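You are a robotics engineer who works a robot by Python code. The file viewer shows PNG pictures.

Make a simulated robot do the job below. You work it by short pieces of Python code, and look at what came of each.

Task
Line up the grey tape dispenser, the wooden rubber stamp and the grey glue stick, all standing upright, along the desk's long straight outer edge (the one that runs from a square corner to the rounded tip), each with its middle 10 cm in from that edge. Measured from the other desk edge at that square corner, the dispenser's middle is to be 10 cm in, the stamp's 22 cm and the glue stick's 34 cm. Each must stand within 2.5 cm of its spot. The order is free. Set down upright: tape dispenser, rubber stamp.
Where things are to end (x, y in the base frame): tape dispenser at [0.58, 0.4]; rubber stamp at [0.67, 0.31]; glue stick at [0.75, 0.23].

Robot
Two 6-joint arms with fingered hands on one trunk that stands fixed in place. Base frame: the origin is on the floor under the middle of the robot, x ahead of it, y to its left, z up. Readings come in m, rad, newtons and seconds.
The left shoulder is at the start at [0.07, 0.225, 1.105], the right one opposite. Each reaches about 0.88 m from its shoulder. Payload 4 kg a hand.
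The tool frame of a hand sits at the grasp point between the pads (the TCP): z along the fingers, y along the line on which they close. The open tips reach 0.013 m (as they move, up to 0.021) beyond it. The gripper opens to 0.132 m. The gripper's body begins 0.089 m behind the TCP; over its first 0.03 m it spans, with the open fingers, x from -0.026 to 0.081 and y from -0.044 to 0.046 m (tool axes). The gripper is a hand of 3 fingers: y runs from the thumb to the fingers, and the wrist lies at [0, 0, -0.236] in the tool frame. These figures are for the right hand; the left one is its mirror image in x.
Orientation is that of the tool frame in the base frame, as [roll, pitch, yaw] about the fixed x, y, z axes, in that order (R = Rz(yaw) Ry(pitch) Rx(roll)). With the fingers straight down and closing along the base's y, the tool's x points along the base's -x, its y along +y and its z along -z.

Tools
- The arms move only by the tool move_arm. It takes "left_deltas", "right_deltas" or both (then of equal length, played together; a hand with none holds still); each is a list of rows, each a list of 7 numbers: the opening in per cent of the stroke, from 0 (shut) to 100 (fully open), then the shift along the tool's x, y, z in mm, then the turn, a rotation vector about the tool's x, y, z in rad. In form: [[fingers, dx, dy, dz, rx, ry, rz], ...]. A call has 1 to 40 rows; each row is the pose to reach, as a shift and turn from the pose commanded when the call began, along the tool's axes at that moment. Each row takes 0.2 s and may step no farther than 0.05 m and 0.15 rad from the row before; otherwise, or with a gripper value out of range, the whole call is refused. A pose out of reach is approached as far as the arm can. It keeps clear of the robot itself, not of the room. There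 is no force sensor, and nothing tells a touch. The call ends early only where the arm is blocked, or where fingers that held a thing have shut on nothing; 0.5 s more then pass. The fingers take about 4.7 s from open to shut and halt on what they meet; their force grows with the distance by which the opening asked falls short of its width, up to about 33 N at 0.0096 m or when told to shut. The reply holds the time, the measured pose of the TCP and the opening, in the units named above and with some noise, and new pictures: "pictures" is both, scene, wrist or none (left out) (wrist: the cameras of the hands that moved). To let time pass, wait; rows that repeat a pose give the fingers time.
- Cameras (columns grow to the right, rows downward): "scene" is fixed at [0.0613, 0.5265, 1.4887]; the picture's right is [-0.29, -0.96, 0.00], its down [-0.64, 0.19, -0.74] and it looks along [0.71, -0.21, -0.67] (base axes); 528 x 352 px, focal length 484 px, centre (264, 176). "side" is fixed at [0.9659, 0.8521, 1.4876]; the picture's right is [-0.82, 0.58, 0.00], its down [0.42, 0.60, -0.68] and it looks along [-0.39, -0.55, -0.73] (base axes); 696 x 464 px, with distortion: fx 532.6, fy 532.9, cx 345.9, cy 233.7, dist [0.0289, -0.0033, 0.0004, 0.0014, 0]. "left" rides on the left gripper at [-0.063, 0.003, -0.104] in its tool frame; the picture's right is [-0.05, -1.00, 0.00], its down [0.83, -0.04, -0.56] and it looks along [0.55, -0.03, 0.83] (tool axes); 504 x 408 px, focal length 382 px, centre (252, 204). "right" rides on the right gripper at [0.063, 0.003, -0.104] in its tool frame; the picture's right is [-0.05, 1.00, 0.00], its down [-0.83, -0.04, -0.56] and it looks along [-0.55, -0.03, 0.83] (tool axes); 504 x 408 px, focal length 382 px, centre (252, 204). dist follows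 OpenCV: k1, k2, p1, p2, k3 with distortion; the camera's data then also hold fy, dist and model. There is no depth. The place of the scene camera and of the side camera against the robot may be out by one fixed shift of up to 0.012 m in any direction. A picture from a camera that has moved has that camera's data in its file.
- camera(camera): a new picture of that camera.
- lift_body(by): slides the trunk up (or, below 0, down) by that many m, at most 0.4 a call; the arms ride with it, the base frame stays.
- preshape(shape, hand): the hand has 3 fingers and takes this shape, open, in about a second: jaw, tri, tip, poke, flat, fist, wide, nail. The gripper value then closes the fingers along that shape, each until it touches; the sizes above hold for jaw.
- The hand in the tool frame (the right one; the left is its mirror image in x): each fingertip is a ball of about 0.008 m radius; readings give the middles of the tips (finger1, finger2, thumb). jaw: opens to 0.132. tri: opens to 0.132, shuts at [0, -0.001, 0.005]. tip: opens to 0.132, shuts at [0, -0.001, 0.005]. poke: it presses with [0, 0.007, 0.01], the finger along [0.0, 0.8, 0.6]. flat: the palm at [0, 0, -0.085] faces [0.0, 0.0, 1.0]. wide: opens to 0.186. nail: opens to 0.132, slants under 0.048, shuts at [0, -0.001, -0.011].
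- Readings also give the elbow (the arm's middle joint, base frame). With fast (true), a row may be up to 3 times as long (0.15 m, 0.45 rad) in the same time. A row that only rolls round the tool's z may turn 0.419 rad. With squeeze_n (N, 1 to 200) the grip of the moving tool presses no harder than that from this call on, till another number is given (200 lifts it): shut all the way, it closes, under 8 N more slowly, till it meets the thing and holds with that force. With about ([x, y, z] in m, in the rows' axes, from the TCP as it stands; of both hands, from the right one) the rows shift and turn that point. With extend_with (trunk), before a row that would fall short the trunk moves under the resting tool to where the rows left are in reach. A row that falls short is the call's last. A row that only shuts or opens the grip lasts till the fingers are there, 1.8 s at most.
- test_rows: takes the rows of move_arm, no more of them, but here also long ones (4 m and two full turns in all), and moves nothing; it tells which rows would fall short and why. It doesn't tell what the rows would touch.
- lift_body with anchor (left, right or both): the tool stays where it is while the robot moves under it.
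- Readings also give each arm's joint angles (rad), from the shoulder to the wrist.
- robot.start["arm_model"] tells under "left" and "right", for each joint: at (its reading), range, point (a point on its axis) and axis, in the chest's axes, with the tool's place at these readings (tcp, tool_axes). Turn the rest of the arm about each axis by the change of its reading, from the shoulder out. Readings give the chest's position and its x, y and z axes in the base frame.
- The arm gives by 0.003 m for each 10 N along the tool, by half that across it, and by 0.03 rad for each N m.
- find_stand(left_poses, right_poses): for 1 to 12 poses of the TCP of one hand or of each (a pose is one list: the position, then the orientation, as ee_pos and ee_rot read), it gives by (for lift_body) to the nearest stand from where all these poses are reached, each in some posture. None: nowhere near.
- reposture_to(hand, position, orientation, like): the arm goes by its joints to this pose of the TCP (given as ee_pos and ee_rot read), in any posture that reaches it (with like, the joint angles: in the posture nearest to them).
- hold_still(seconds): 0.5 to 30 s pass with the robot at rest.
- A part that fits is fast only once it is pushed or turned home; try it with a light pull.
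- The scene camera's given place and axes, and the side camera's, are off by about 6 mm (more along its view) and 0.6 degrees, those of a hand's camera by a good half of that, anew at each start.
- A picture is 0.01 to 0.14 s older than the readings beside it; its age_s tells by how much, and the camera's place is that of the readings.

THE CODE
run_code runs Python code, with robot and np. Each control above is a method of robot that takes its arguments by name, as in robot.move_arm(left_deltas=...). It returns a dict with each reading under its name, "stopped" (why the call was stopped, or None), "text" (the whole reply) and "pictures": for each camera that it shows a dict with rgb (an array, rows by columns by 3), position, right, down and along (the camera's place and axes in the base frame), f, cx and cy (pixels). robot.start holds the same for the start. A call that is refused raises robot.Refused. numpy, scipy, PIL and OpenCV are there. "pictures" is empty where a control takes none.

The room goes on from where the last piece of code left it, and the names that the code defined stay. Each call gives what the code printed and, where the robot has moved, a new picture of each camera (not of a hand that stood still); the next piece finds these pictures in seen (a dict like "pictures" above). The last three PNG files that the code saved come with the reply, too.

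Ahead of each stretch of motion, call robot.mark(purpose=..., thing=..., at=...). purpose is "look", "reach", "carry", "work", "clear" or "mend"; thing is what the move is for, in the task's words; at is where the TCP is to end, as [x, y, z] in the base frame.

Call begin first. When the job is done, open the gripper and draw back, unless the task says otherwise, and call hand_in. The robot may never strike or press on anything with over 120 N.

Request:
begin()

```text
The code runs in /workdir/runs/start0.
time: 0.0
left_ee_pos: [0.6591, 0.2245, 0.9379]
left_ee_rot: [-3.141, -0.001, 3.141]
left_finger_gap: 0.132
left_shape: jaw
left_fingertips: [[-0.0118, 0.0737, 0.005], [0.0121, 0.0741, 0.005], [0.0001, -0.0752, 0.0039]]
left_joint angles: [2.276, 0.0, 0.0, 1.133, 0.0, -1.126, 1.571]
left_elbow: [0.3364, 0.222, 1.2879]
right_ee_pos: [0.6596, -0.2241, 0.9375]
right_ee_rot: [-3.141, -0.002, -3.142]
right_finger_gap: 0.132
right_shape: jaw
right_fingertips: [[0.0121, 0.0737, 0.005], [-0.0106, 0.0738, 0.0047], [-0.0006, -0.0744, 0.0043]]
right_joint angles: [2.278, 0.0, 0.0, 1.131, 0.0, -1.129, -1.571]
right_elbow: [0.3346, -0.2216, 1.2931]
trunk travel left (down, up): [-0.638, 0.202]
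chest position: [0.0226, -0.0008, 1.1048]
chest axes: [[0.9998, 0.0, -0.0193], [0.0, 1.0, 0.0], [0.0193, 0.0, 0.9998]]
at 0 s; pictures: scene, right, left, side
```

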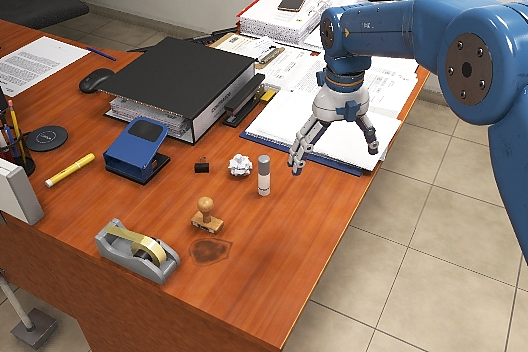

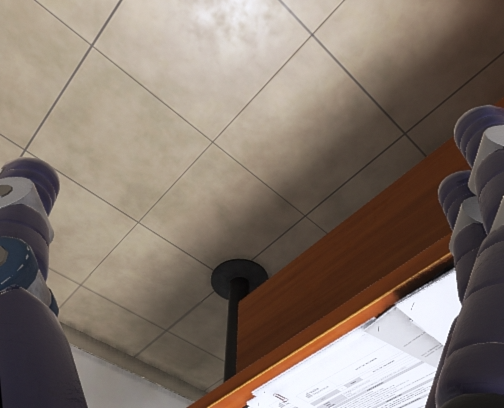

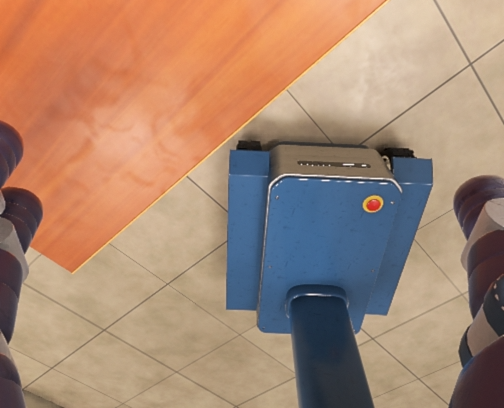

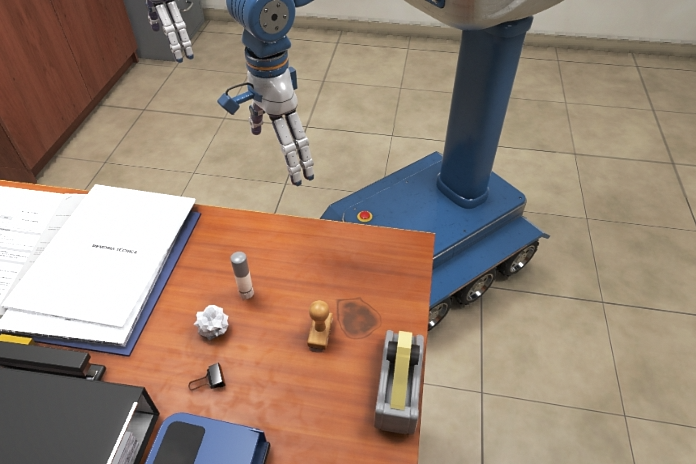

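```python
import numpy as np, cv2, json
from PIL import Image
S=robot.start
print(S.keys())
for k,v in S['pictures'].items():
    print(k,{a:(b if a!='rgb' else b.shape) for a,b in v.items()})
print(S['arm_model'])
def crop(img,box,sc,name):
    im=Image.fromarray(img).crop(box); im=im.resize((im.width*sc,im.height*sc),Image.BICUBIC); im.save(name)
P0=S['pictures']
crop(P0['scene']['rgb'],(80,140,300,300),5,'a.png')
crop(P0['side']['rgb'],(210,220,450,450),5,'b.png')
```

```text
dict_keys(['stopped', 'text', 'time', 'left_ee_pos', 'left_ee_rot', 'left_finger_gap', 'left_shape', 'left_fingertips', 'left_joint angles', 'left_elbow', 'right_ee_pos', 'right_ee_rot', 'right_finger_gap', 'right_shape', 'right_fingertips', 'right_joint angles', 'right_elbow', 'trunk travel left (down, up)', 'chest position', 'chest axes', 'pictures', 'arm_model'])
scene {'position': array([0.0613, 0.5265, 1.4887]), 'right': array([-0.287 , -0.9579,  0.    ]), 'down': array([-0.6421,  0.1924, -0.7421]), 'along': array([ 0.7109, -0.213 , -0.6703]), 'f': 483.6, 'cx': 264.0, 'cy': 176.0, 'age_s': 0.033, 'rgb': (352, 528, 3)}
right {'position': array([ 0.598 , -0.2203,  1.0424]), 'right': array([ 5.120e-02,  9.987e-01, -2.000e-04]), 'down': array([ 0.8312, -0.0426,  0.5544]), 'along': array([ 0.5536, -0.0285, -0.8323]), 'f': 382.3, 'cx': 252.0, 'cy': 204.0, 'age_s': 0.02, 'rgb': (408, 504, 3)}
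left {'position': array([0.7224, 0.2276, 1.0413]), 'right': array([ 0.0523, -0.9987,  0.0017]), 'down': array([-0.8291, -0.0425,  0.5574]), 'along': array([-0.5566, -0.0305, -0.8302]), 'f': 382.3, 'cx': 252.0, 'cy': 204.0, 'age_s': 0.039, 'rgb': (408, 504, 3)}
side {'position': array([0.9659, 0.8521, 1.4876]), 'right': array([-0.8178,  0.5755,  0.    ]), 'down': array([ 0.4227,  0.6007, -0.6785]), 'along': array([-0.3905, -0.5549, -0.7346]), 'f': 532.6, 'cx': 345.9, 'cy': 233.7, 'fy': 532.9, 'dist': array([ 0.0289, -0.0033,  0.0004,  0.0014,  0.    ]), 'model': 'radial', 'age_s': 0.028, 'rgb': (464, 696, 3)}
{'left': {'at': [2.27573, 0.0, 0.0, 1.13185, 0.00035, -1.12661, 1.57027], 'range': [[-1.15192, 2.96706], [-0.40143, 2.56563], [0.0, 0.0], [0.03491, 2.51327], [-2.86234, 2.86234], [-2.00713, 2.00713], [-3.00197, 3.00197]], 'point': [[0.0487, 0.155, 0.0014], [0.0487, 0.225, 0.0014], [0.1212, 0.225, 0.0655], [0.3102, 0.225, 0.1926], [0.4153, 0.225, 0.1799], [0.6135, 0.225, 0.0943], [0.6155, 0.225, 0.0393]], 'axis': [[0.0, -1.0, 0.0], [-0.6626, 0.0, 0.749], [0.0, 0.0, 0.0], [0.0, 1.0, 0.0], [-0.9181, 0.0, 0.3964], [0.0002, -1.0, 0.0004], [-0.0366, 0.0004, 0.9993]], 'slides': [False, False, False, False, False, False, False], 'tcp': [0.6221, 0.2249, -0.1419], 'tool_axes': [[-0.9993, 0.0003, -0.0366], [0.0003, 1.0, -0.0004], [0.0366, -0.0004, -0.9993]]}, 'right': {'at': [2.27748, 0.0, 0.0, 1.1315, 0.00052, -1.12853, -1.57115], 'range': [[-1.15192, 2.96706], [-0.40143, 2.56563], [0.0, 0.0], [0.03491, 2.51327], [-2.86234, 2.86234], [-2.00713, 2.00713], [-3.00197, 3.00197]], 'point': [[0.0487, -0.155, 0.0014], [0.0487, -0.225, 0.0014], [0.121, -0.225, 0.0656], [0.3098, -0.225, 0.1931], [0.415, -0.225, 0.1806], [0.6134, -0.225, 0.0954], [0.6154, -0.225, 0.0405]], 'axis': [[0.0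, -1.0, 0.0], [0.6639, 0.0, -0.7478], [0.0, 0.0, 0.0], [-0.0001, 1.0, 0.0], [0.9189, 0.0, -0.3944], [-0.0001, -1.0, -0.0004], [0.0368, 0.0004, -0.9993]], 'slides': [False, False, False, False, False, False, False], 'tcp': [0.622, -0.2249, -0.1408], 'tool_axes': [[-0.9993, -0.0002, -0.0368], [-0.0002, 1.0, 0.0004], [0.0368, 0.0004, -0.9993]]}}
at 0 s; pictures: a.png, b.png
```

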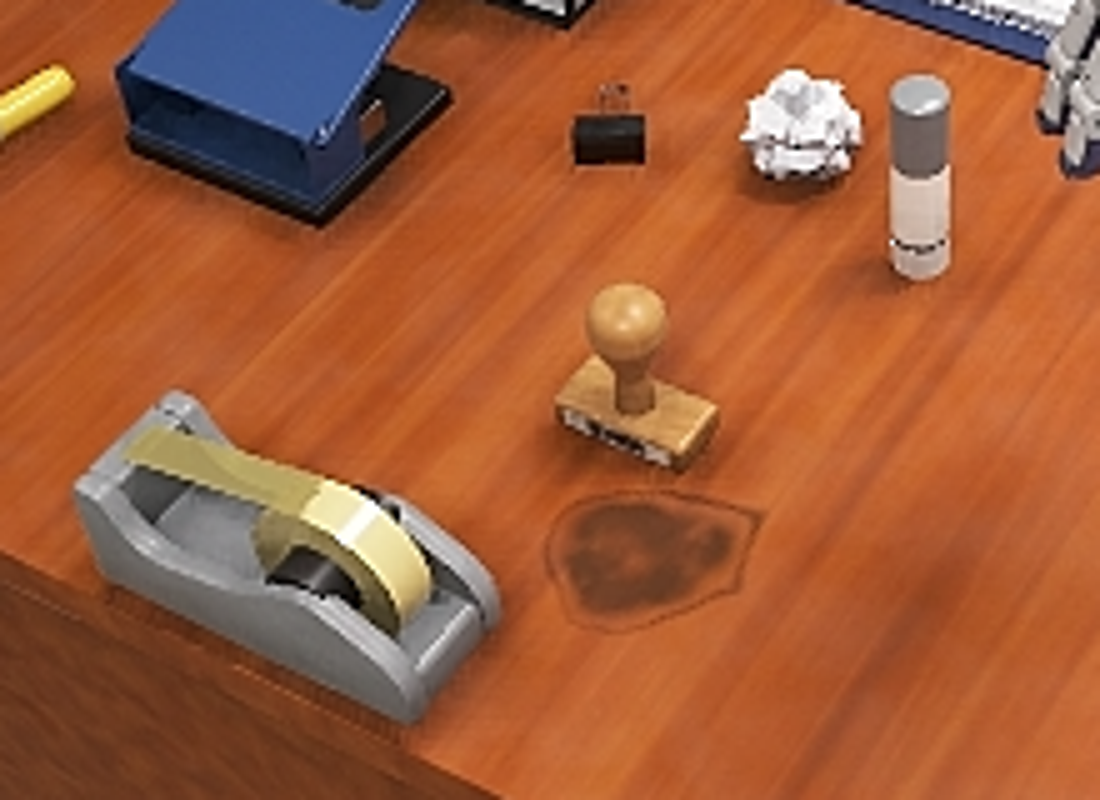

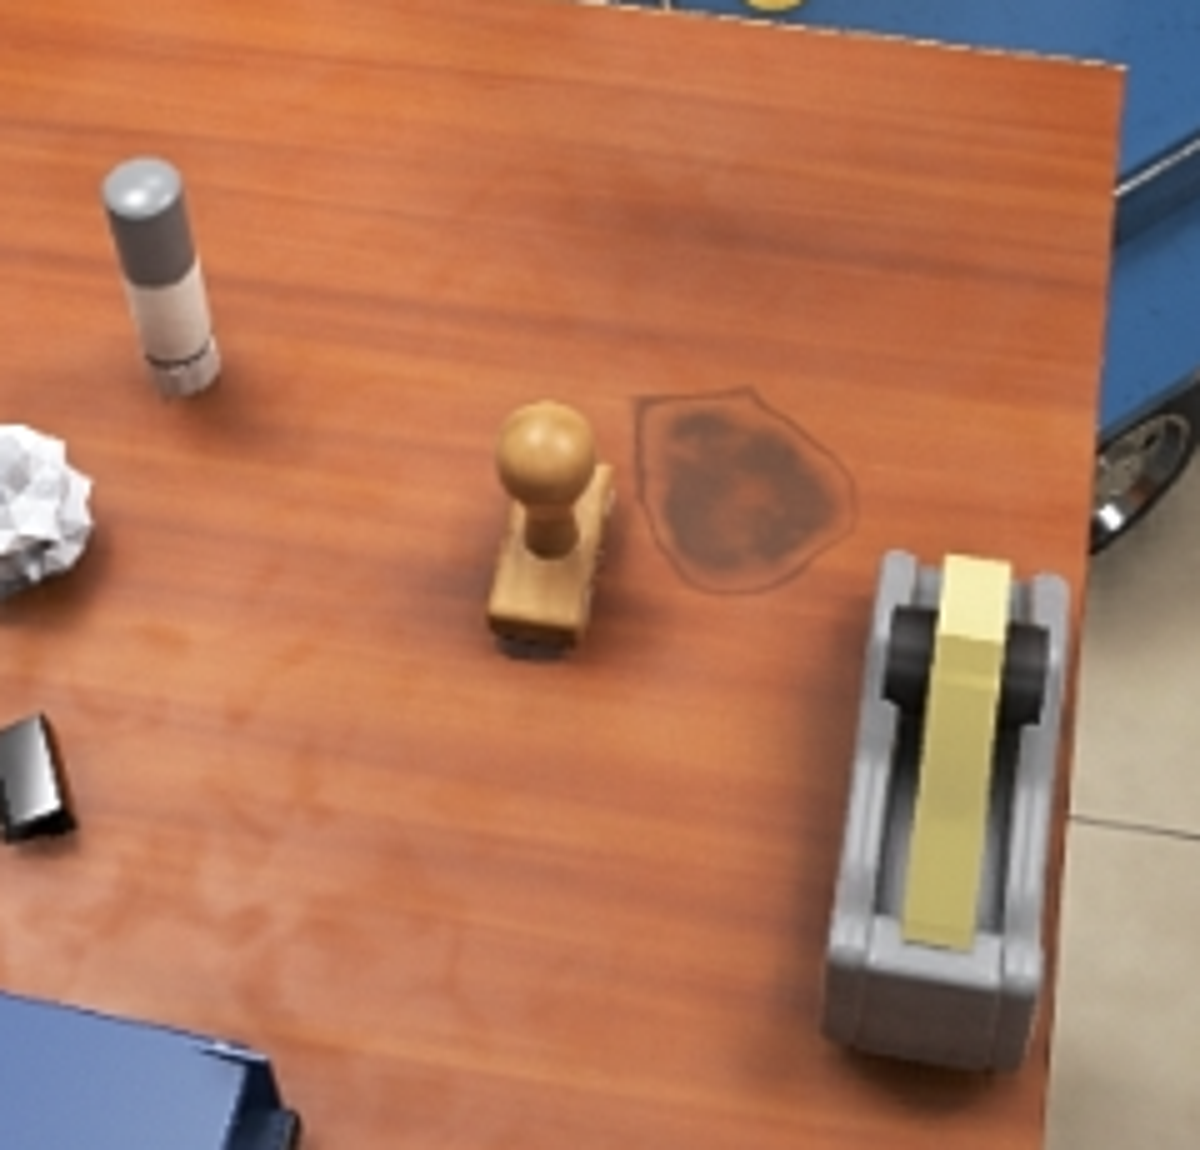

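```python
from scipy.spatial.transform import Rotation as Rot
def ray(c,u,v):
    x=(u-c['cx'])/c['f']; y=(v-c['cy'])/c.get('fy',c['f'])
    if 'dist' in c:
        K=np.array([[c['f'],0,c['cx']],[0,c['fy'],c['cy']],[0,0,1]])
        x,y=cv2.undistortPoints(np.array([[[u,v]]],float),K,np.array(c['dist']))[0,0]
    d=x*np.array(c['right'])+y*np.array(c['down'])+np.array(c['along'])
    return np.array(c['position']),d/np.linalg.norm(d)
def proj(c,p):
    q=np.array(p)-c['position']; z=q@c['along']; x=q@c['right']/z; y=q@c['down']/z
    if 'dist' in c:
        k1,k2,p1,p2,k3=c['dist']; r=x*x+y*y; g=1+k1*r+k2*r*r+k3*r**3
        x,y=x*g+2*p1*x*y+p2*(r+2*x*x),y*g+p1*(r+2*y*y)+2*p2*x*y
    return np.array([c['cx']+c['f']*x,c['cy']+c.get('fy',c['f'])*y])
def tri(*rs):
    A=np.zeros((3,3));b=np.zeros(3)
    for o,d in rs:
        M=np.eye(3)-np.outer(d,d);A+=M;b+=M@o
    p=np.linalg.solve(A,b)
    return p,[float(np.linalg.norm(np.cross(p-o,d))) for o,d in rs]
def onz(r,z):
    o,d=r; return o+d*(z-o[2])/d[2]
sc=lambda x,y: ray(P0['scene'],80+x/5,140+y/5)
sd=lambda x,y: ray(P0['side'],210+x/5,220+y/5)
np.set_printoptions(precision=4,suppress=True)
print('corner',tri(ray(P0['scene'],281,349),sd(1127,68),ray(P0['left'],72.5,273.5)))
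print('corner2',tri(ray(P0['scene'],281,349),sd(1127,68)))
print('stain tip',tri(sc(765,512),sd(635,398)))
print('gluetop',tri(sc(920,94),sd(143,187)))
print('gluebase',tri(sc(920,258),sd(187,368)))
print('knob',tri(sc(627,322),sd(546,453)))
print('stamp neck base',tri(sc(635,404),sd(551,540)))
print('paper',tri(sc(802,127),ray(P0['side'],211.5,321.5)))
print('tape end L',tri(sc(122,460),sd(972,948)))
print('tape end R',tri(sc(152,428),sd(904,940)))
print('front top outer',tri(sc(85,485),sd(1025,970)))
print('front top inner',tri(sc(175,397),sd(848,950)))
```

```text
corner (array([0.4346, 0.3918, 0.7529]), [0.0059112303395241405, 0.0027560545737751116, 0.0052325448589319624])
corner2 (array([0.4338, 0.3875, 0.7469]), [0.00206307049989582, 0.0020630704998959256])
stain tip (array([0.6736, 0.4083, 0.7499]), [0.0017069936584915213, 0.0017069936584916108])
gluetop (array([0.7923, 0.3088, 0.8456]), [0.0019873221531689256, 0.001987322153169141])
gluebase (array([0.7921, 0.3095, 0.7513]), [0.002793575847555886, 0.0027935758475559507])
knob (array([0.7318, 0.4467, 0.8115]), [0.0015252545622648794, 0.0015252545622648783])
stamp neck base (array([0.7322, 0.4471, 0.7641]), [0.0014227384683479995, 0.0014227384683481285])
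paper (array([0.8691, 0.3416, 0.7722]), [0.0019373911787658876, 0.001937391178765823])
tape end L (array([0.7229, 0.6409, 0.8041]), [0.0009610341841154481, 0.0009610341841152856])
tape end R (array([0.7362, 0.629 , 0.804 ]), [0.0007354535483604394, 0.0007354535483604981])
front top outer (array([0.7149, 0.6542, 0.8037]), [0.0003056523272210914, 0.00030565232722104096])
front top inner (array([0.7503, 0.6209, 0.8031]), [0.002116958969995209, 0.0021169589699951644])
at 0 s; pictures: none, as the robot has not moved
```

```python
for z in (0.74,0.745,0.75):
    print(z)
    for nm,pts in (('scene',[(281,349),(380,168),(0,211),(80,250),(180,299.5)]),('side',[(435.4,233.6),(200,205),(0,180),(418.6,450)]),('left',[(72.5,273.5),(388,0),(30,247)])):
        print(nm,[onz(ray(P0[nm],*p),z)[:2].round(4).tolist() for p in pts])
crop(P0['scene']['rgb'],(85,205,195,295),10,'a.png')
crop(P0['side']['rgb'],(345,320,455,445),9,'b.png')
crop(P0['scene']['rgb'],(180,145,290,245),10,'c.png')
```

```text
0.74
scene [[0.4382, 0.3842], [0.8039, 0.0191], [0.9104, 0.8614], [0.7508, 0.6993], [0.581, 0.5287]]
side [[0.4287, 0.3854], [0.763, 0.0546], [1.071, -0.2528], [0.7207, 0.6782]]
left [[0.4202, 0.4054], [0.6968, 0.1305], [0.4557, 0.4411]]
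0.745
scene [[0.4357, 0.3852], [0.799, 0.0225], [0.9047, 0.8592], [0.7462, 0.6981], [0.5775, 0.5287]]
side [[0.4323, 0.3886], [0.7644, 0.0599], [1.0703, -0.2454], [0.7223, 0.6793]]
left [[0.4252, 0.4025], [0.6973, 0.1321], [0.4601, 0.4376]]
0.75
scene [[0.4332, 0.3861], [0.794, 0.0259], [0.8991, 0.8569], [0.7416, 0.697], [0.574, 0.5287]]
side [[0.4358, 0.3917], [0.7657, 0.0652], [1.0696, -0.238], [0.724, 0.6805]]
left [[0.4302, 0.3995], [0.6977, 0.1338], [0.4646, 0.4341]]
at 0 s; pictures: a.png, b.png, c.png
```

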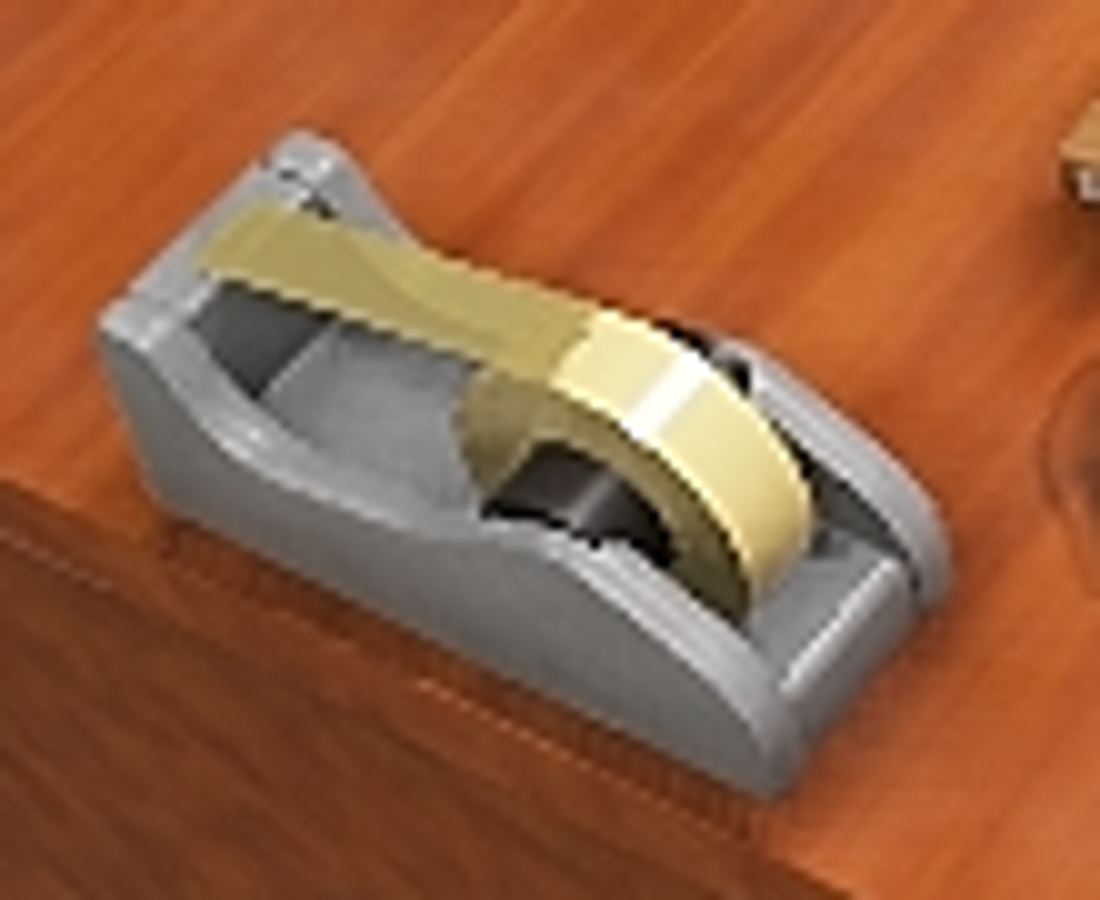

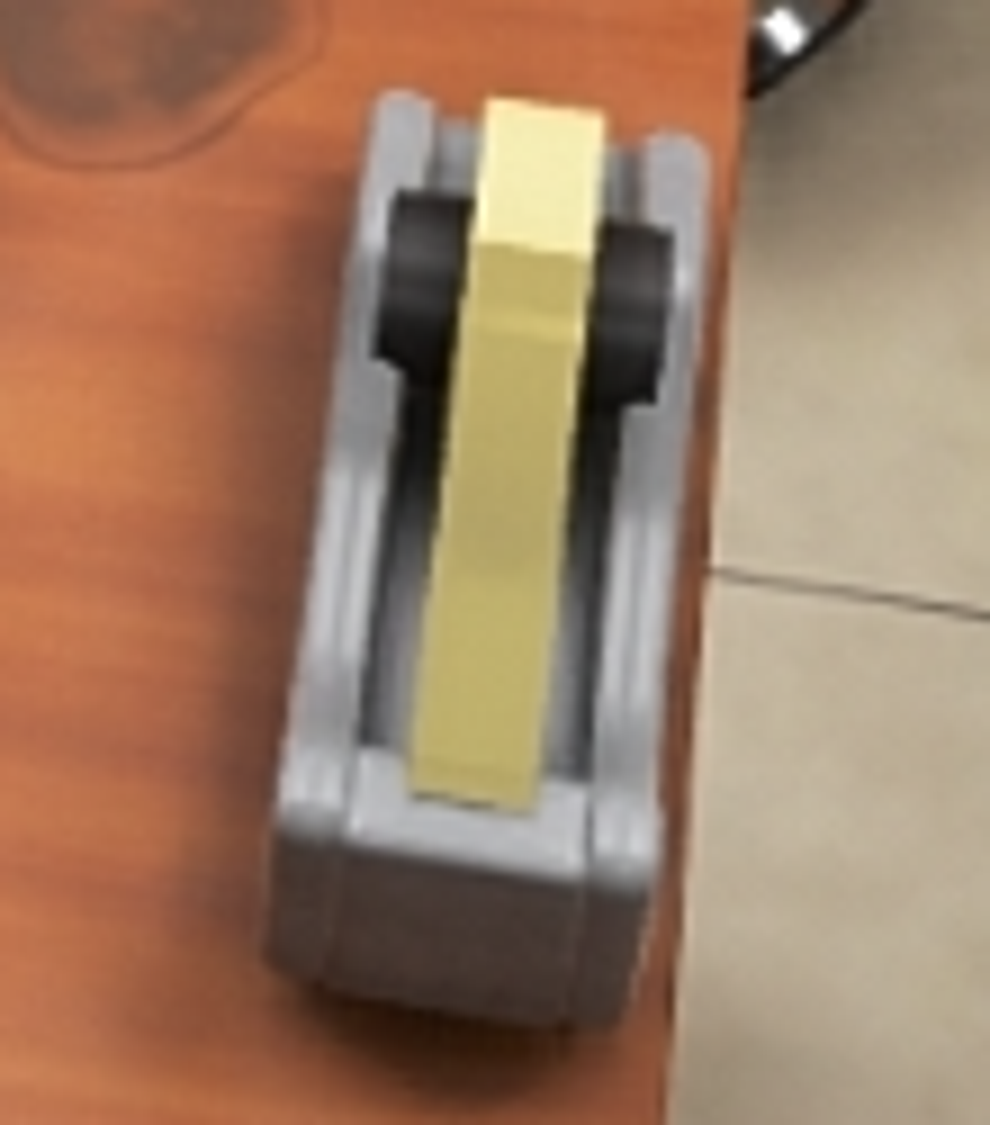

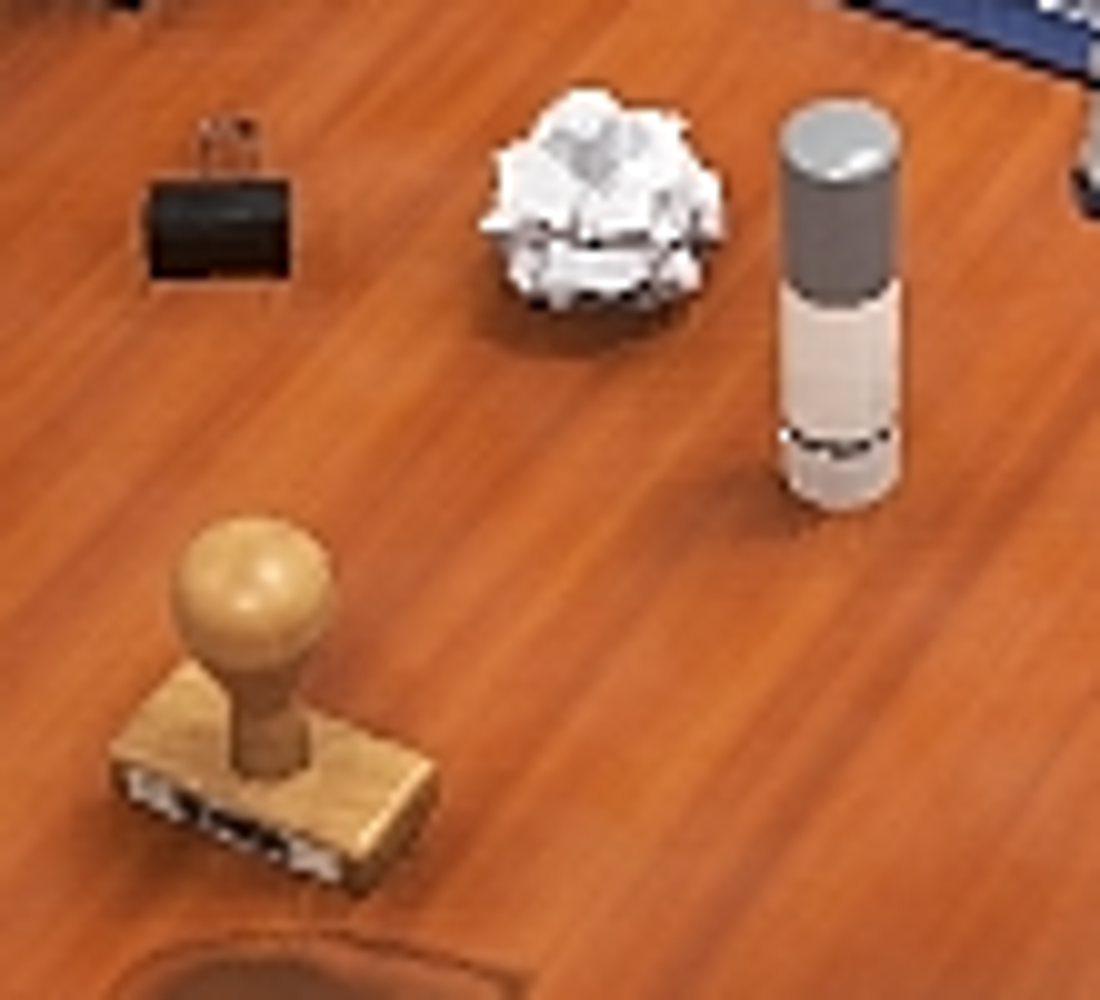

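```python
from PIL import ImageDraw
def Rof(r,h='left'): return Rot.from_euler('xyz',r[h+'_ee_rot']).as_matrix()
def tips(r,h='left'): return [np.array(r[h+'_ee_pos'])+Rof(r,h)@np.array(t) for t in r[h+'_fingertips']]
def overlay(c,box,s,name,pts=(),lines=(),rad=None):
    im=Image.fromarray(c['rgb']).crop(box); im=im.resize((im.width*s,im.height*s),Image.BICUBIC); d=ImageDraw.Draw(im)
    f=lambda p:(proj(c,p)-np.array(box[:2]))*s
    for p in pts:
        u=f(p); r=3 if rad is None else rad*c['f']/((np.array(p)-c['position'])@c['along'])*s
        d.ellipse([u[0]-r,u[1]-r,u[0]+r,u[1]+r],outline=(0,255,0)); d.ellipse([u[0]-1,u[1]-1,u[0]+1,u[1]+1],fill=(0,255,0))
    for a,b in lines: d.line([*f(a),*f(b)],fill=(0,255,255))
    im.save(name)
T=tips(S); print(T)
overlay(P0['scene'],(275,100,395,190),9,'a.png',T,rad=0.008)
overlay(P0['side'],(230,100,330,200),10,'b.png',T,rad=0.008)
overlay(P0['side'],(130,0,220,80),10,'c.png',tips(S,'right'),rad=0.008)
```

```text
[array([0.6709, 0.2982, 0.9328]), array([0.647 , 0.2986, 0.9329]), array([0.659 , 0.1493, 0.934 ])]
at 0 s; pictures: a.png, b.png, c.png
```

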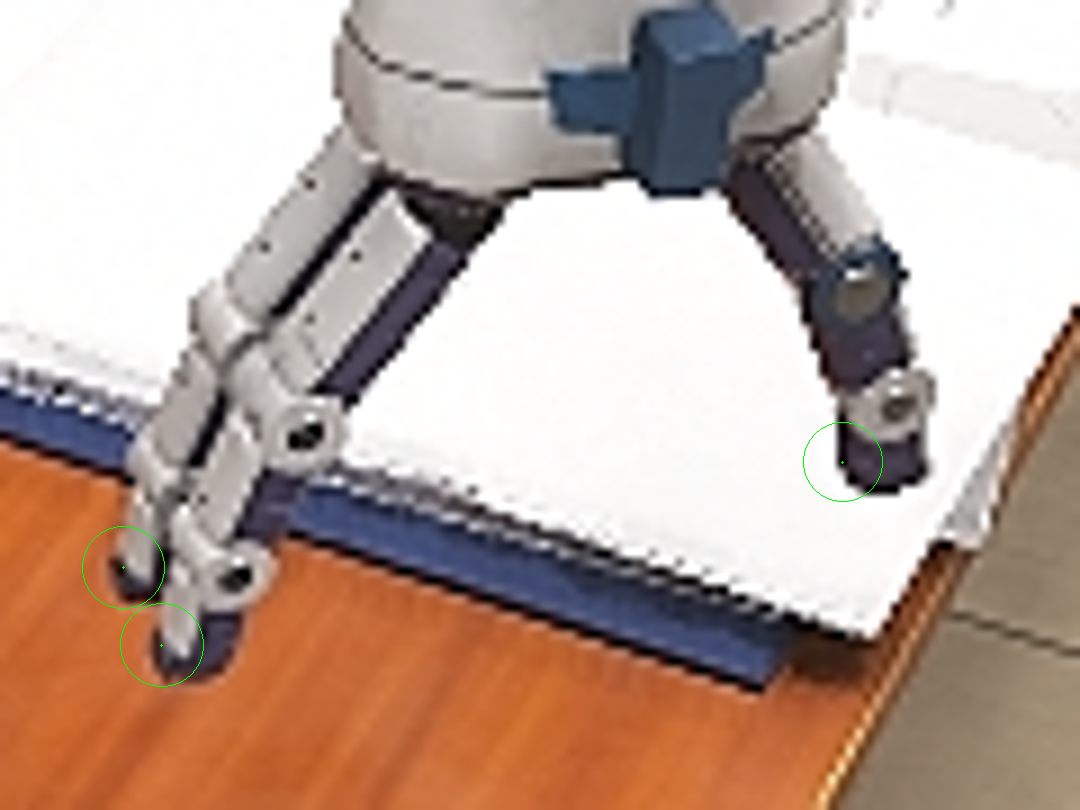

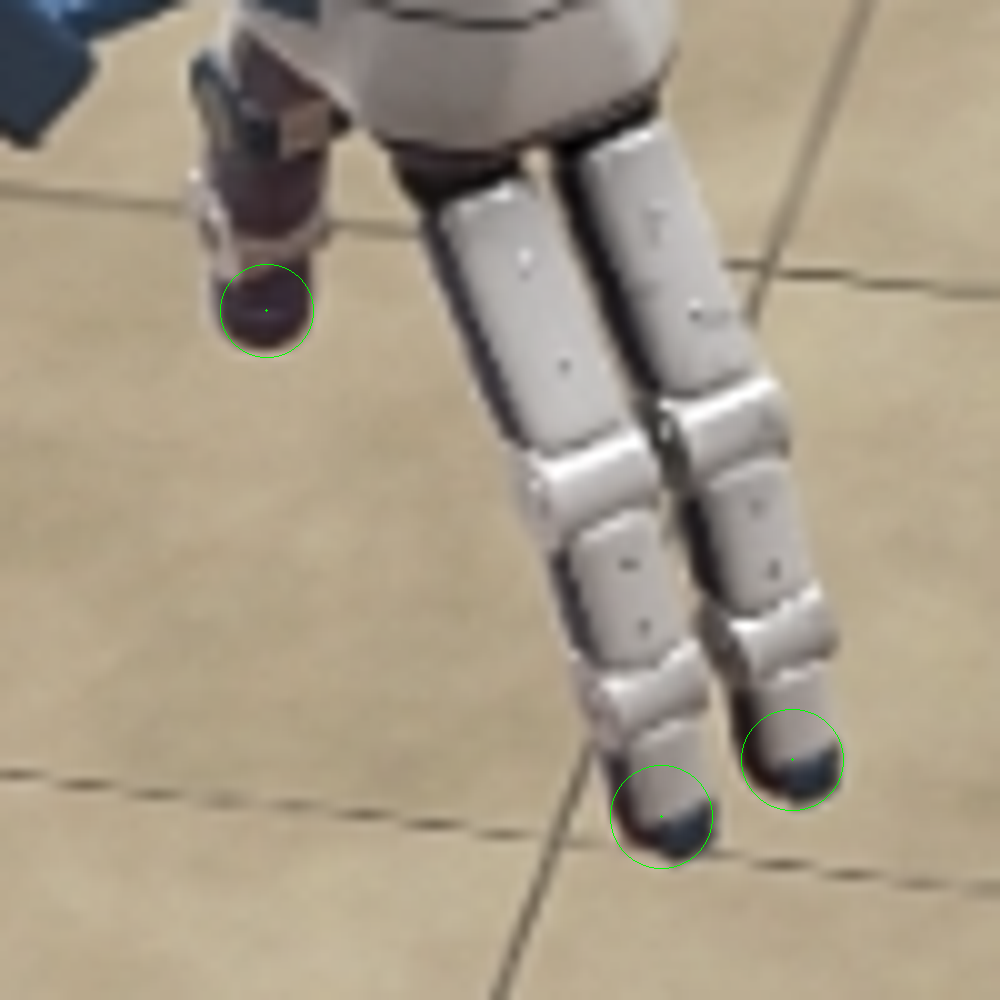

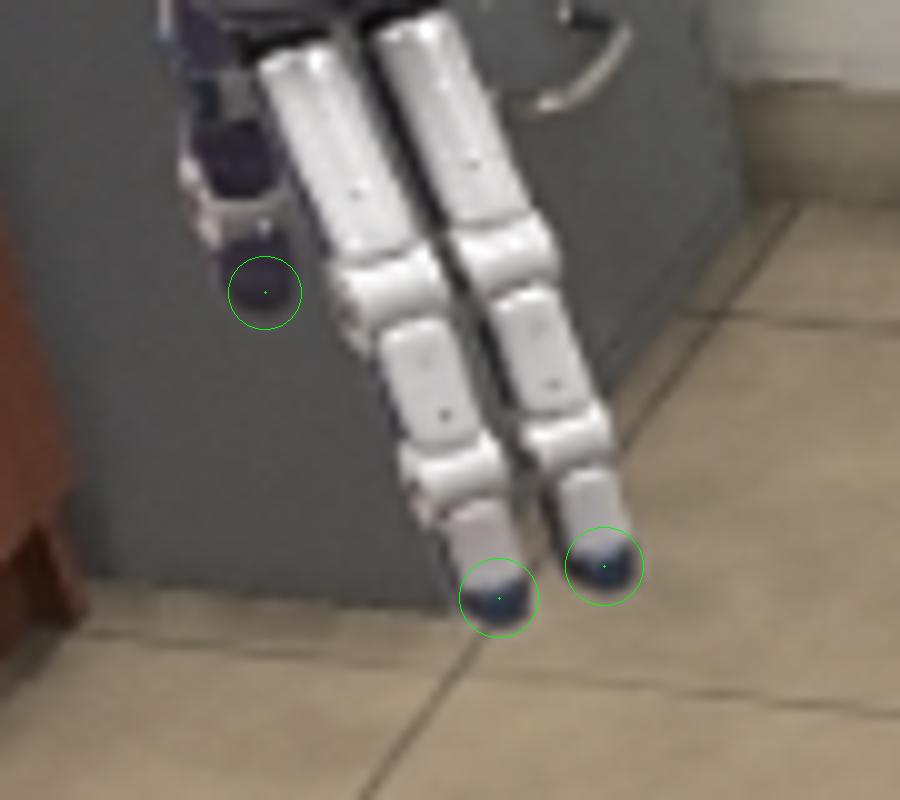

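```python
from scipy.optimize import least_squares
def adj(c,p):
    c=dict(c); R=Rot.from_rotvec(p[3:]).as_matrix()
    c['position']=c['position']+p[:3]
    for k in ('right','down','along'): c[k]=R@c[k]
    return c
a=lambda x,y:(80+x/5,140+y/5); b=lambda x,y:(210+x/5,220+y/5)
known=[('scene',T[0],(275+150/9,100+560/9)),('scene',T[1],(275+195/9,100+640/9)),('scene',T[2],(275+882/9,100+452/9)),
 ('side',T[0],(230+66.2,181.0)),('side',T[1],(230+79.1,175.2)),('side',T[2],(230+26.4,130.3))]
TR=tips(S,'right')
known+=[('side',TR[1],(130+49.8,59.2)),('side',TR[0],(130+60.2,55.9))]
pairs=[(a(920,94),b(143,187)),(a(627,322),b(546,453)),(a(635,404),b(551,540)),(a(122,460),b(972,948)),(a(152,428),b(904,940))]
onpl=[(a(765,512),b(635,398))]
longe={'scene':[(281,349),(380,168)],'side':[(435.4,233.6),(200,205),(0,180)],'left':[(72.5,273.5),(388,0)]}
shorte={'scene':[(281,349),(80,250),(180,299.5)],'side':[(435.4,233.6),(418.6,450)],'left':[(72.5,273.5),(30,247)]}
def cams(x): return {'scene':adj(P0['scene'],x[:6]),'side':adj(P0['side'],x[6:12]),'left':adj(P0['left'],x[12:18])}
def res(x):
    C=cams(x); r=[]
    r+=list(x[:3]/.008)+list(x[3:6]/.008)+list(x[6:9]/.008)+list(x[9:12]/.008)+list(x[12:15]/.003)+list(x[15:18]/.005)
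    c0=x[18:20]; th=x[20]; z=x[21]; e1=np.array([np.cos(th),np.sin(th)]); e2=np.array([-e1[1],e1[0]])
    for n,p,u in known: r+=list((proj(C[n],p)-u)/0.8)
    for u,v in pairs:
        r1,r2=ray(C['scene'],*u),ray(C['side'],*v); n=np.cross(r1[1],r2[1]); r.append((r1[0]-r2[0])@n/np.linalg.norm(n)/.0015)
    for u,v in onpl: r+=list((onz(ray(C['scene'],*u),z)-onz(ray(C['side'],*v),z))[:2]/.002)
    for n in longe:
        for u in longe[n]: r.append((onz(ray(C[n],*u),z)[:2]-c0)@e2/.002)
        for u in shorte[n]: r.append((onz(ray(C[n],*u),z)[:2]-c0)@e1/.002)
    for s,g in ((.1,(.58,.4)),(.22,(.67,.31)),(.34,(.75,.23))): r+=list((c0+.1*e2+s*e1-g)/.003)
    return np.array(r)
x0=np.zeros(22); x0[18:]=[.44,.397,-np.pi/4,.75]
o=least_squares(res,x0,x_scale=.005,diff_step=None,jac='3-point'); X=o.x
print(X, o.cost, np.sqrt(np.diag(np.linalg.inv(o.jac.T@o.jac)))[18:])
C=cams(X); ZD=X[21]
for n,(u,v) in zip(['gluetop','knob','neck','tapeL','tapeR'],pairs): print(n,tri(ray(C['scene'],*u),ray(C['side'],*v)))
print('gluebase',tri(ray(C['scene'],*a(920,258)),ray(C['side'],*b(187,368))))
a2=lambda x,y:ray(C['scene'],85+x/10,205+y/10); b2=lambda x,y:ray(C['side'],345+x/9,320+y/9)
print('roll seam outer',tri(a2(548,385),b2(590,258)),'inner',tri(a2(600,312),b2(472,243)))
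print('base rear outer',onz(a2(775,800),ZD),'base front outer',onz(a2(165,510),ZD))
print('base front',onz(b2(620,1030),ZD),onz(b2(270,975),ZD))
print('front top outer',tri(a2(115,322),b2(625,860)),'inner',tri(a2(305,145),b2(305,815)))
print('hub top outer',tri(a2(520,490),b2(665,310)))
c3=lambda x,y:ray(C['scene'],180+x/10,145+y/10)
print('stamp corners',tri(c3(112,750),ray(C['side'],*b(583,625))),tri(c3(190,665),ray(C['side'],*b(488,612))),tri(c3(362,855),ray(C['side'],*b(612,465))))
print([onz(c3(*p),ZD+.018) for p in [(112,750),(190,665),(437,765),(362,855)]])
```

```text
[ 0.0043 -0.0011 -0.0072  0.0077 -0.0045  0.0019  0.0009  0.0013  0.0009
  0.0006 -0.0011 -0.0011  0.0017 -0.0007 -0.0021 -0.0016 -0.0029 -0.0002
  0.4384  0.3952 -0.7838  0.752 ] 8.528327099937606 [0.0013 0.0015 0.0038 0.0018]
gluetop (array([0.7935, 0.3144, 0.8473]), [3.605212816455552e-05, 3.605212816470248e-05])
knob (array([0.7334, 0.4514, 0.8137]), [4.5793475154616174e-05, 4.579347515447074e-05])
neck (array([0.734 , 0.4521, 0.7669]), [0.00012063935411775818, 0.00012063935411783546])
tapeL (array([0.7248, 0.6444, 0.8066]), [7.438316520445847e-05, 7.438316520438375e-05])
tapeR (array([0.7381, 0.6325, 0.8066]), [0.00020525253350115868, 0.00020525253350129775])
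gluebase (array([0.7935, 0.3158, 0.7542]), [0.000689460420511905, 0.0006894604205120156])
roll seam outer (array([0.6651, 0.5835, 0.82  ]), [0.000611154142309477, 0.0006111541423092806]) inner (array([0.679 , 0.572 , 0.8211]), [0.00016793406221076872, 0.00016793406221087855])
base rear outer [0.6165 0.5594 0.752 ] base front outer [0.7171 0.6623 0.752 ]
base front [0.7175 0.663  0.752 ] [0.7565 0.6251 0.752 ]
front top outer (array([0.7182, 0.6586, 0.8047]), [0.0007661661717826233, 0.000766166171782613]) inner (array([0.7529, 0.624 , 0.8042]), [0.001265686904757621, 0.0012656869047576865])
hub top outer (array([0.655 , 0.592 , 0.8058]), [0.0005691919208196797, 0.0005691919208197332])
stamp corners (array([0.7434, 0.4831, 0.7683]), [0.0008785510702265588, 0.0008785510702266765]) (array([0.7642, 0.4626, 0.7668]), [0.0001257137685663272, 0.00012571376856617222]) (array([0.7025, 0.4402, 0.7676]), [4.800466248266206e-05, 4.800466248258144e-05])
[array([0.7423, 0.4824, 0.77  ]), array([0.761, 0.463, 0.77 ]), array([0.7193, 0.4211, 0.77  ]), array([0.7003, 0.4405, 0.77  ])]
at 0 s; pictures: none, as the robot has not moved
```

```python
def onpl_(r,p,n):
    o,d=r; n=np.array(n,float); return o+d*((np.array(p)-o)@n)/(d@n)
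R0=Rof(S); p0=np.array(S['left_ee_pos'])
tl=lambda p:R0.T@(p-p0)
for u in [(305,433),(237,577)]: print('f2',tl(onpl_(ray(C['scene'],275+u[0]/9,100+u[1]/9),[.647-.010,0,0],[1,0,0])))
for u in [(860,293),(897,405)]: print('th',tl(onpl_(ray(C['scene'],275+u[0]/9,100+u[1]/9),[.659-.011,0,0],[1,0,0])))
for u in [(470,170),(585,495),(645,700),(662,810)]: print('f1',tl(onpl_(ray(C['side'],230+u[0]/10,100+u[1]/10),[.671,0,0],[1,0,0])))
e1=np.array([np.cos(X[20]),np.sin(X[20]),0]); e2=np.array([-e1[1],e1[0],0]); c0=np.array([X[18],X[19],ZD])
DC=np.array([.6865,.592,ZD])
for u in [(100,330),(150,365),(215,455),(300,505),(400,535),(480,540),(545,555),(650,640),(740,720),(775,800),(165,510)]:
    p=onpl_(a2(*u),[.667,.611,0],e1); print('wall',round((p-DC)@e2,4),round(p[2]-ZD,4))
print([c0+.1*e2+s*e1 for s in (.1,.22,.34)])
def Rt(az,t):
    az,t=np.radians([az,t]); h=np.array([np.cos(az),np.sin(az),0]); z=np.sin(t)*h+[0,0,-np.cos(t)]; y=np.array([-h[1],h[0],0]); return np.column_stack([np.cross(y,z),y,z])
AM=S['arm_model']['left']
def fk(q,rd=S,full=False):
    R=np.eye(3); t=np.zeros(3); pts=[]
    for i in range(7):
        ax=np.array(AM['axis'][i]); pt=np.array(AM['point'][i]); pts.append(R@pt+t)
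        if np.linalg.norm(ax)<.5: continue
        Ri=Rot.from_rotvec(ax/np.linalg.norm(ax)*(q[i]-AM['at'][i])).as_matrix()
        t=t+R@(pt-Ri@pt); R=R@Ri
    Rc=np.array(rd['chest axes']).T; pc=np.array(rd['chest position'])
    p=pc+Rc@(R@np.array(AM['tcp'])+t); Rr=Rc@R@np.array(AM['tool_axes']).T
    return (p,Rr,[pc+Rc@x for x in pts]) if full else (p,Rr)
print(fk(S['left_joint angles']))
def ik(p,R,q0,rd=S):
    idx=[0,1,3,4,5,6]; lo=np.array(AM['range'])[idx,0]; hi=np.array(AM['range'])[idx,1]
    def f(v):
        q=np.zeros(7); q[idx]=v; pp,RR=fk(q,rd); return np.r_[pp-p,.2*Rot.from_matrix(RR@R.T).as_rotvec()]
    o=least_squares(f,np.clip(np.array(q0)[idx],lo+1e-4,hi-1e-4),bounds=(lo,hi)); q=np.zeros(7); q[idx]=o.x; return q,np.linalg.norm(o.fun)
for nm,p,az in [('glue',[.7935,.315,.81],7),('glueT',[.75,.227,.81],0),('stamp',[.7335,.452,.814],20),('stamp',[.7335,.452,.814],45),('stampT',[.666,.311,.814],20),('disp',[.6865,.592,.775],45.7),('dispT',[.581,.397,.775],45)]:
    for t in (30,35,45,55,65):
        q,e=ik(np.array(p),Rt(az,t),S['left_joint angles']); print(nm,az,t,q.round(2),round(e,4))
```

```text
f2 [ 0.0222  0.0589 -0.0496]
f2 [ 0.0222  0.0705 -0.0182]
th [ 0.0111 -0.0569 -0.0475]
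th [ 0.0111 -0.0692 -0.0177]
f1 [-0.0118  0.0332 -0.0905]
f1 [-0.0118  0.0592 -0.0472]
f1 [-0.0118  0.0722 -0.0161]
f1 [-0.0119  0.0745  0.0047]
wall 0.0721 0.0512
wall 0.0611 0.0473
wall 0.0515 0.027
wall 0.0319 0.0238
wall 0.0064 0.03
wall -0.0149 0.0413
wall -0.0309 0.0465
wall -0.0519 0.035
wall -0.0694 0.0227
wall -0.0732 0.0012
wall 0.0725 -0.0015
[array([0.5798, 0.3954, 0.752 ]), array([0.6648, 0.3107, 0.752 ]), array([0.7498, 0.226 , 0.752 ])]
(array([0.6416, 0.2242, 0.9507]), array([[-0.9998, -0.0003,  0.017 ],
       [-0.0003,  1.    , -0.0001],
       [-0.017 , -0.0001, -0.9998]]))
glue 7 30 [ 1.8   0.13  0.    0.76 -0.05 -0.52  1.59] 0.0
glue 7 35 [ 1.86  0.14  0.    0.91 -0.08 -0.33  1.62] 0.0
glue 7 45 [ 1.9   0.14  0.    1.11 -1.47 -0.02  3.  ] 0.0003
glue 7 55 [1.89 0.15 0.   1.23 0.04 0.3  1.48] 0.0
glue 7 65 [ 1.84  0.15  0.    1.28 -0.    0.57  1.53] 0.0
glueT 0 30 [ 1.99  0.01  0.    1.16  0.   -0.3   1.56] 0.0
glueT 0 35 [ 2.01  0.01  0.    1.26  0.01 -0.14  1.56] 0.0
glueT 0 45 [ 2.02  0.01  0.    1.4  -0.01  0.17  1.58] 0.0
glueT 0 55 [ 1.99  0.01  0.    1.49 -0.01  0.46  1.57] 0.0
glueT 0 65 [ 1.93  0.01  0.    1.53 -0.01  0.73  1.57] 0.0
stamp 20 30 [ 1.95  0.37  0.    1.01 -0.3  -0.4   1.79] 0.0
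stamp 20 35 [ 1.98  0.38  0.    1.13 -0.52 -0.24  1.99] 0.0
stamp 20 45 [ 2.    0.4   0.    1.23 -1.55 -0.1   3.  ] 0.011
stamp 20 55 [1.99 0.41 0.   1.39 0.18 0.4  1.26] 0.0
stamp 20 65 [1.93 0.4  0.   1.43 0.05 0.66 1.39] 0.0
stamp 45 30 [ 1.88  0.27  0.    0.9  -0.62 -0.59  2.53] 0.0
stamp 45 35 [ 1.91  0.26  0.    1.01 -0.86 -0.5   2.78] 0.0
stamp 45 45 [ 1.9   0.24  0.    1.03 -1.1  -0.48  3.  ] 0.0192
stamp 45 55 [ 1.84  0.21  0.    0.94 -1.13 -0.53  3.  ] 0.049
stamp 45 65 [ 1.72  0.16  0.    0.74 -1.15 -0.64  3.  ] 0.0775
stampT 20 30 [ 2.18  0.13  0.    1.58 -1.16 -0.2   2.9 ] 0.0
stampT 20 35 [ 2.18  0.13  0.    1.58 -1.27 -0.2   3.  ] 0.014
stampT 20 45 [2.16 0.1  0.   1.75 0.57 0.43 1.19] 0.0
stampT 20 55 [2.11 0.07 0.   1.81 0.4  0.69 1.39] 0.0
stampT 20 65 [2.02 0.05 0.   1.83 0.35 0.96 1.47] 0.0
disp 45.7 30 [ 1.77  0.52  0.    0.76 -0.48 -0.51  2.2 ] 0.0
disp 45.7 35 [ 1.82  0.52  0.    0.9  -0.78 -0.38  2.48] 0.0
disp 45.7 45 [ 1.83  0.52  0.    0.99 -1.31 -0.3   3.  ] 0.0125
disp 45.7 55 [ 1.77  0.49  0.    0.9  -1.31 -0.31  3.  ] 0.043
disp 45.7 65 [1.76 0.48 0.   1.2  0.55 0.67 1.18] 0.0
dispT 45 30 [ 2.17  0.34  0.    1.6  -1.09 -0.42  3.  ] 0.034
dispT 45 35 [ 2.16  0.32  0.    1.59 -1.11 -0.43  3.  ] 0.0498
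dispT 45 45 [ 2.15  0.3   0.    1.56 -1.13 -0.45  3.  ] 0.0813
dispT 45 55 [ 2.13  0.27  0.    1.52 -1.15 -0.47  3.  ] 0.1127
dispT 45 65 [ 2.11  0.24  0.    1.48 -1.17 -0.51  3.  ] 0.1439
at 0 s; pictures: none, as the robot has not moved
```

```python
pm,Rm=fk(S['left_joint angles']); Rfix=R0@Rm.T; tfix=p0-Rfix@pm
RD={'chest axes':(Rfix@np.array(S['chest axes']).T).T,'chest position':Rfix@np.array(S['chest position'])+tfix}
print(RD)
for nm,p,az in [('glue',[.7935,.315,.81],7),('glueT',[.75,.227,.81],0),('stamp',[.7335,.452,.814],20),('stamp',[.7335,.452,.814],45),('stampT',[.666,.311,.814],20),('disp',[.6865,.592,.775],45.7),('dispUp',[.6865,.592,.86],45.7),('dispT',[.581,.397,.775],45)]:
    for t in (18,21,24,27):
        q,e=ik(np.array(p),Rt(az,t),S['left_joint angles'],RD); print(nm,az,t,q.round(2),round(e,4))
def row(g,p,R,pc,Rc): return [float(g),*map(float,1000*Rc.T@(np.array(p)-pc)),*map(float,Rot.from_matrix(Rc.T@R).as_rotvec())]
for t in (20,23):
    seq=[([.77,.31,.90],7),([.7935,.315,.81],7),([.75,.227,.81],0),([.73,.227,.88],0),([.72,.44,.88],20),([.7335,.452,.814],20),([.666,.311,.814],20),([.65,.31,.87],20),([.66,.565,.86],45),([.6865,.592,.775],45),([.6865,.592,.81],45),([.581,.397,.775],45)]
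    print(t,robot.test_rows(left_deltas=[row(50,p,Rt(az,t),p0,R0) for p,az in seq])['text'])
```

```text
{'chest axes': array([[ 0.9992, -0.0009, -0.0373],
       [ 0.0009,  1.    , -0.0005],
       [ 0.0373,  0.0005,  0.9992]]), 'chest position': array([0.0428, 0.0002, 1.1032])}
glue 7 18 [ 1.69  0.13  0.    0.43 -0.01 -0.94  1.57] 0.0
glue 7 21 [ 1.79  0.13  0.    0.63 -0.03 -0.77  1.58] 0.0
glue 7 24 [ 1.84  0.14  0.    0.76 -0.05 -0.64  1.58] 0.0
glue 7 27 [ 1.89  0.14  0.    0.87 -0.06 -0.53  1.6 ] 0.0
glueT 0 18 [ 1.97  0.    0.    1.01 -0.   -0.63  1.57] 0.0
glueT 0 21 [ 2.01  0.    0.    1.09 -0.   -0.53  1.57] 0.0
glueT 0 24 [ 2.03  0.01  0.    1.16 -0.   -0.43  1.57] 0.0
glueT 0 27 [ 2.05  0.01  0.    1.23 -0.   -0.33  1.57] 0.0
stamp 20 18 [ 1.91  0.37  0.    0.82 -0.16 -0.74  1.65] 0.0
stamp 20 21 [ 1.95  0.38  0.    0.92 -0.21 -0.63  1.69] 0.0
stamp 20 24 [ 1.99  0.39  0.    1.01 -0.26 -0.53  1.73] 0.0
stamp 20 27 [ 2.02  0.39  0.    1.09 -0.34 -0.43  1.8 ] 0.0
stamp 45 18 [ 1.86  0.31  0.    0.73 -0.3  -0.84  2.22] 0.0
stamp 45 21 [ 1.9   0.31  0.    0.84 -0.39 -0.74  2.3 ] 0.0
stamp 45 24 [ 1.94  0.3   0.    0.92 -0.49 -0.66  2.39] 0.0
stamp 45 27 [ 1.96  0.3   0.    1.   -0.6  -0.59  2.51] 0.0
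stampT 20 18 [ 2.2   0.16  0.    1.48 -0.39 -0.42  2.11] 0.0
stampT 20 21 [ 2.22  0.16  0.    1.53 -0.52 -0.34  2.24] 0.0
stampT 20 24 [ 2.23  0.15  0.    1.58 -0.71 -0.27  2.43] 0.0
stampT 20 27 [ 2.24  0.15  0.    1.63 -1.01 -0.22  2.73] 0.0
disp 45.7 18 [ 1.67  0.53  0.    0.46 -0.16 -0.88  1.91] 0.0
disp 45.7 21 [ 1.76  0.54  0.    0.64 -0.26 -0.73  1.98] 0.0
disp 45.7 24 [ 1.82  0.55  0.    0.76 -0.37 -0.62  2.07] 0.0
disp 45.7 27 [ 1.86  0.55  0.    0.86 -0.5  -0.53  2.18] 0.0
dispUp 45.7 18 [ 1.91  0.55  0.    0.61 -0.3  -0.95  1.95] 0.0
dispUp 45.7 21 [ 1.98  0.56  0.    0.75 -0.4  -0.83  2.03] 0.0
dispUp 45.7 24 [ 2.03  0.57  0.    0.86 -0.5  -0.73  2.11] 0.0
dispUp 45.7 27 [ 2.08  0.58  0.    0.95 -0.62 -0.64  2.21] 0.0
dispT 45 18 [ 2.24  0.4   0.    1.7  -1.1  -0.41  3.  ] 0.0023
dispT 45 21 [ 2.24  0.4   0.    1.69 -1.1  -0.42  3.  ] 0.0118
dispT 45 24 [ 2.24  0.39  0.    1.68 -1.11 -0.42  3.  ] 0.0213
dispT 45 27 [ 2.23  0.38  0.    1.67 -1.12 -0.42  3.  ] 0.0307
20 left hand would fall short: row 2, 10 (row 2: the arm is stretched; short by 0.023 m and 0.0 rad; another posture of the arm reaches the last pose; with extend_with the robot looks for a place from which the rows are in reach)
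left fingertips at the last pose, as now bent (base frame): [[0.538, 0.459, 0.775], [0.522, 0.443, 0.767], [0.635, 0.345, 0.772]]
23 left hand would fall short: row 12 (row 12: joint 6 at its end (1 is at the shoulder); short by 0.035 m and 0.017 rad; another posture of the arm reaches the last pose; with extend_with the robot looks for a place from which the rows are in reach)
left fingertips at the last pose, as now bent (base frame): [[0.538, 0.459, 0.776], [0.522, 0.443, 0.766], [0.635, 0.346, 0.772]]
at 0 s; pictures: scene, side
```

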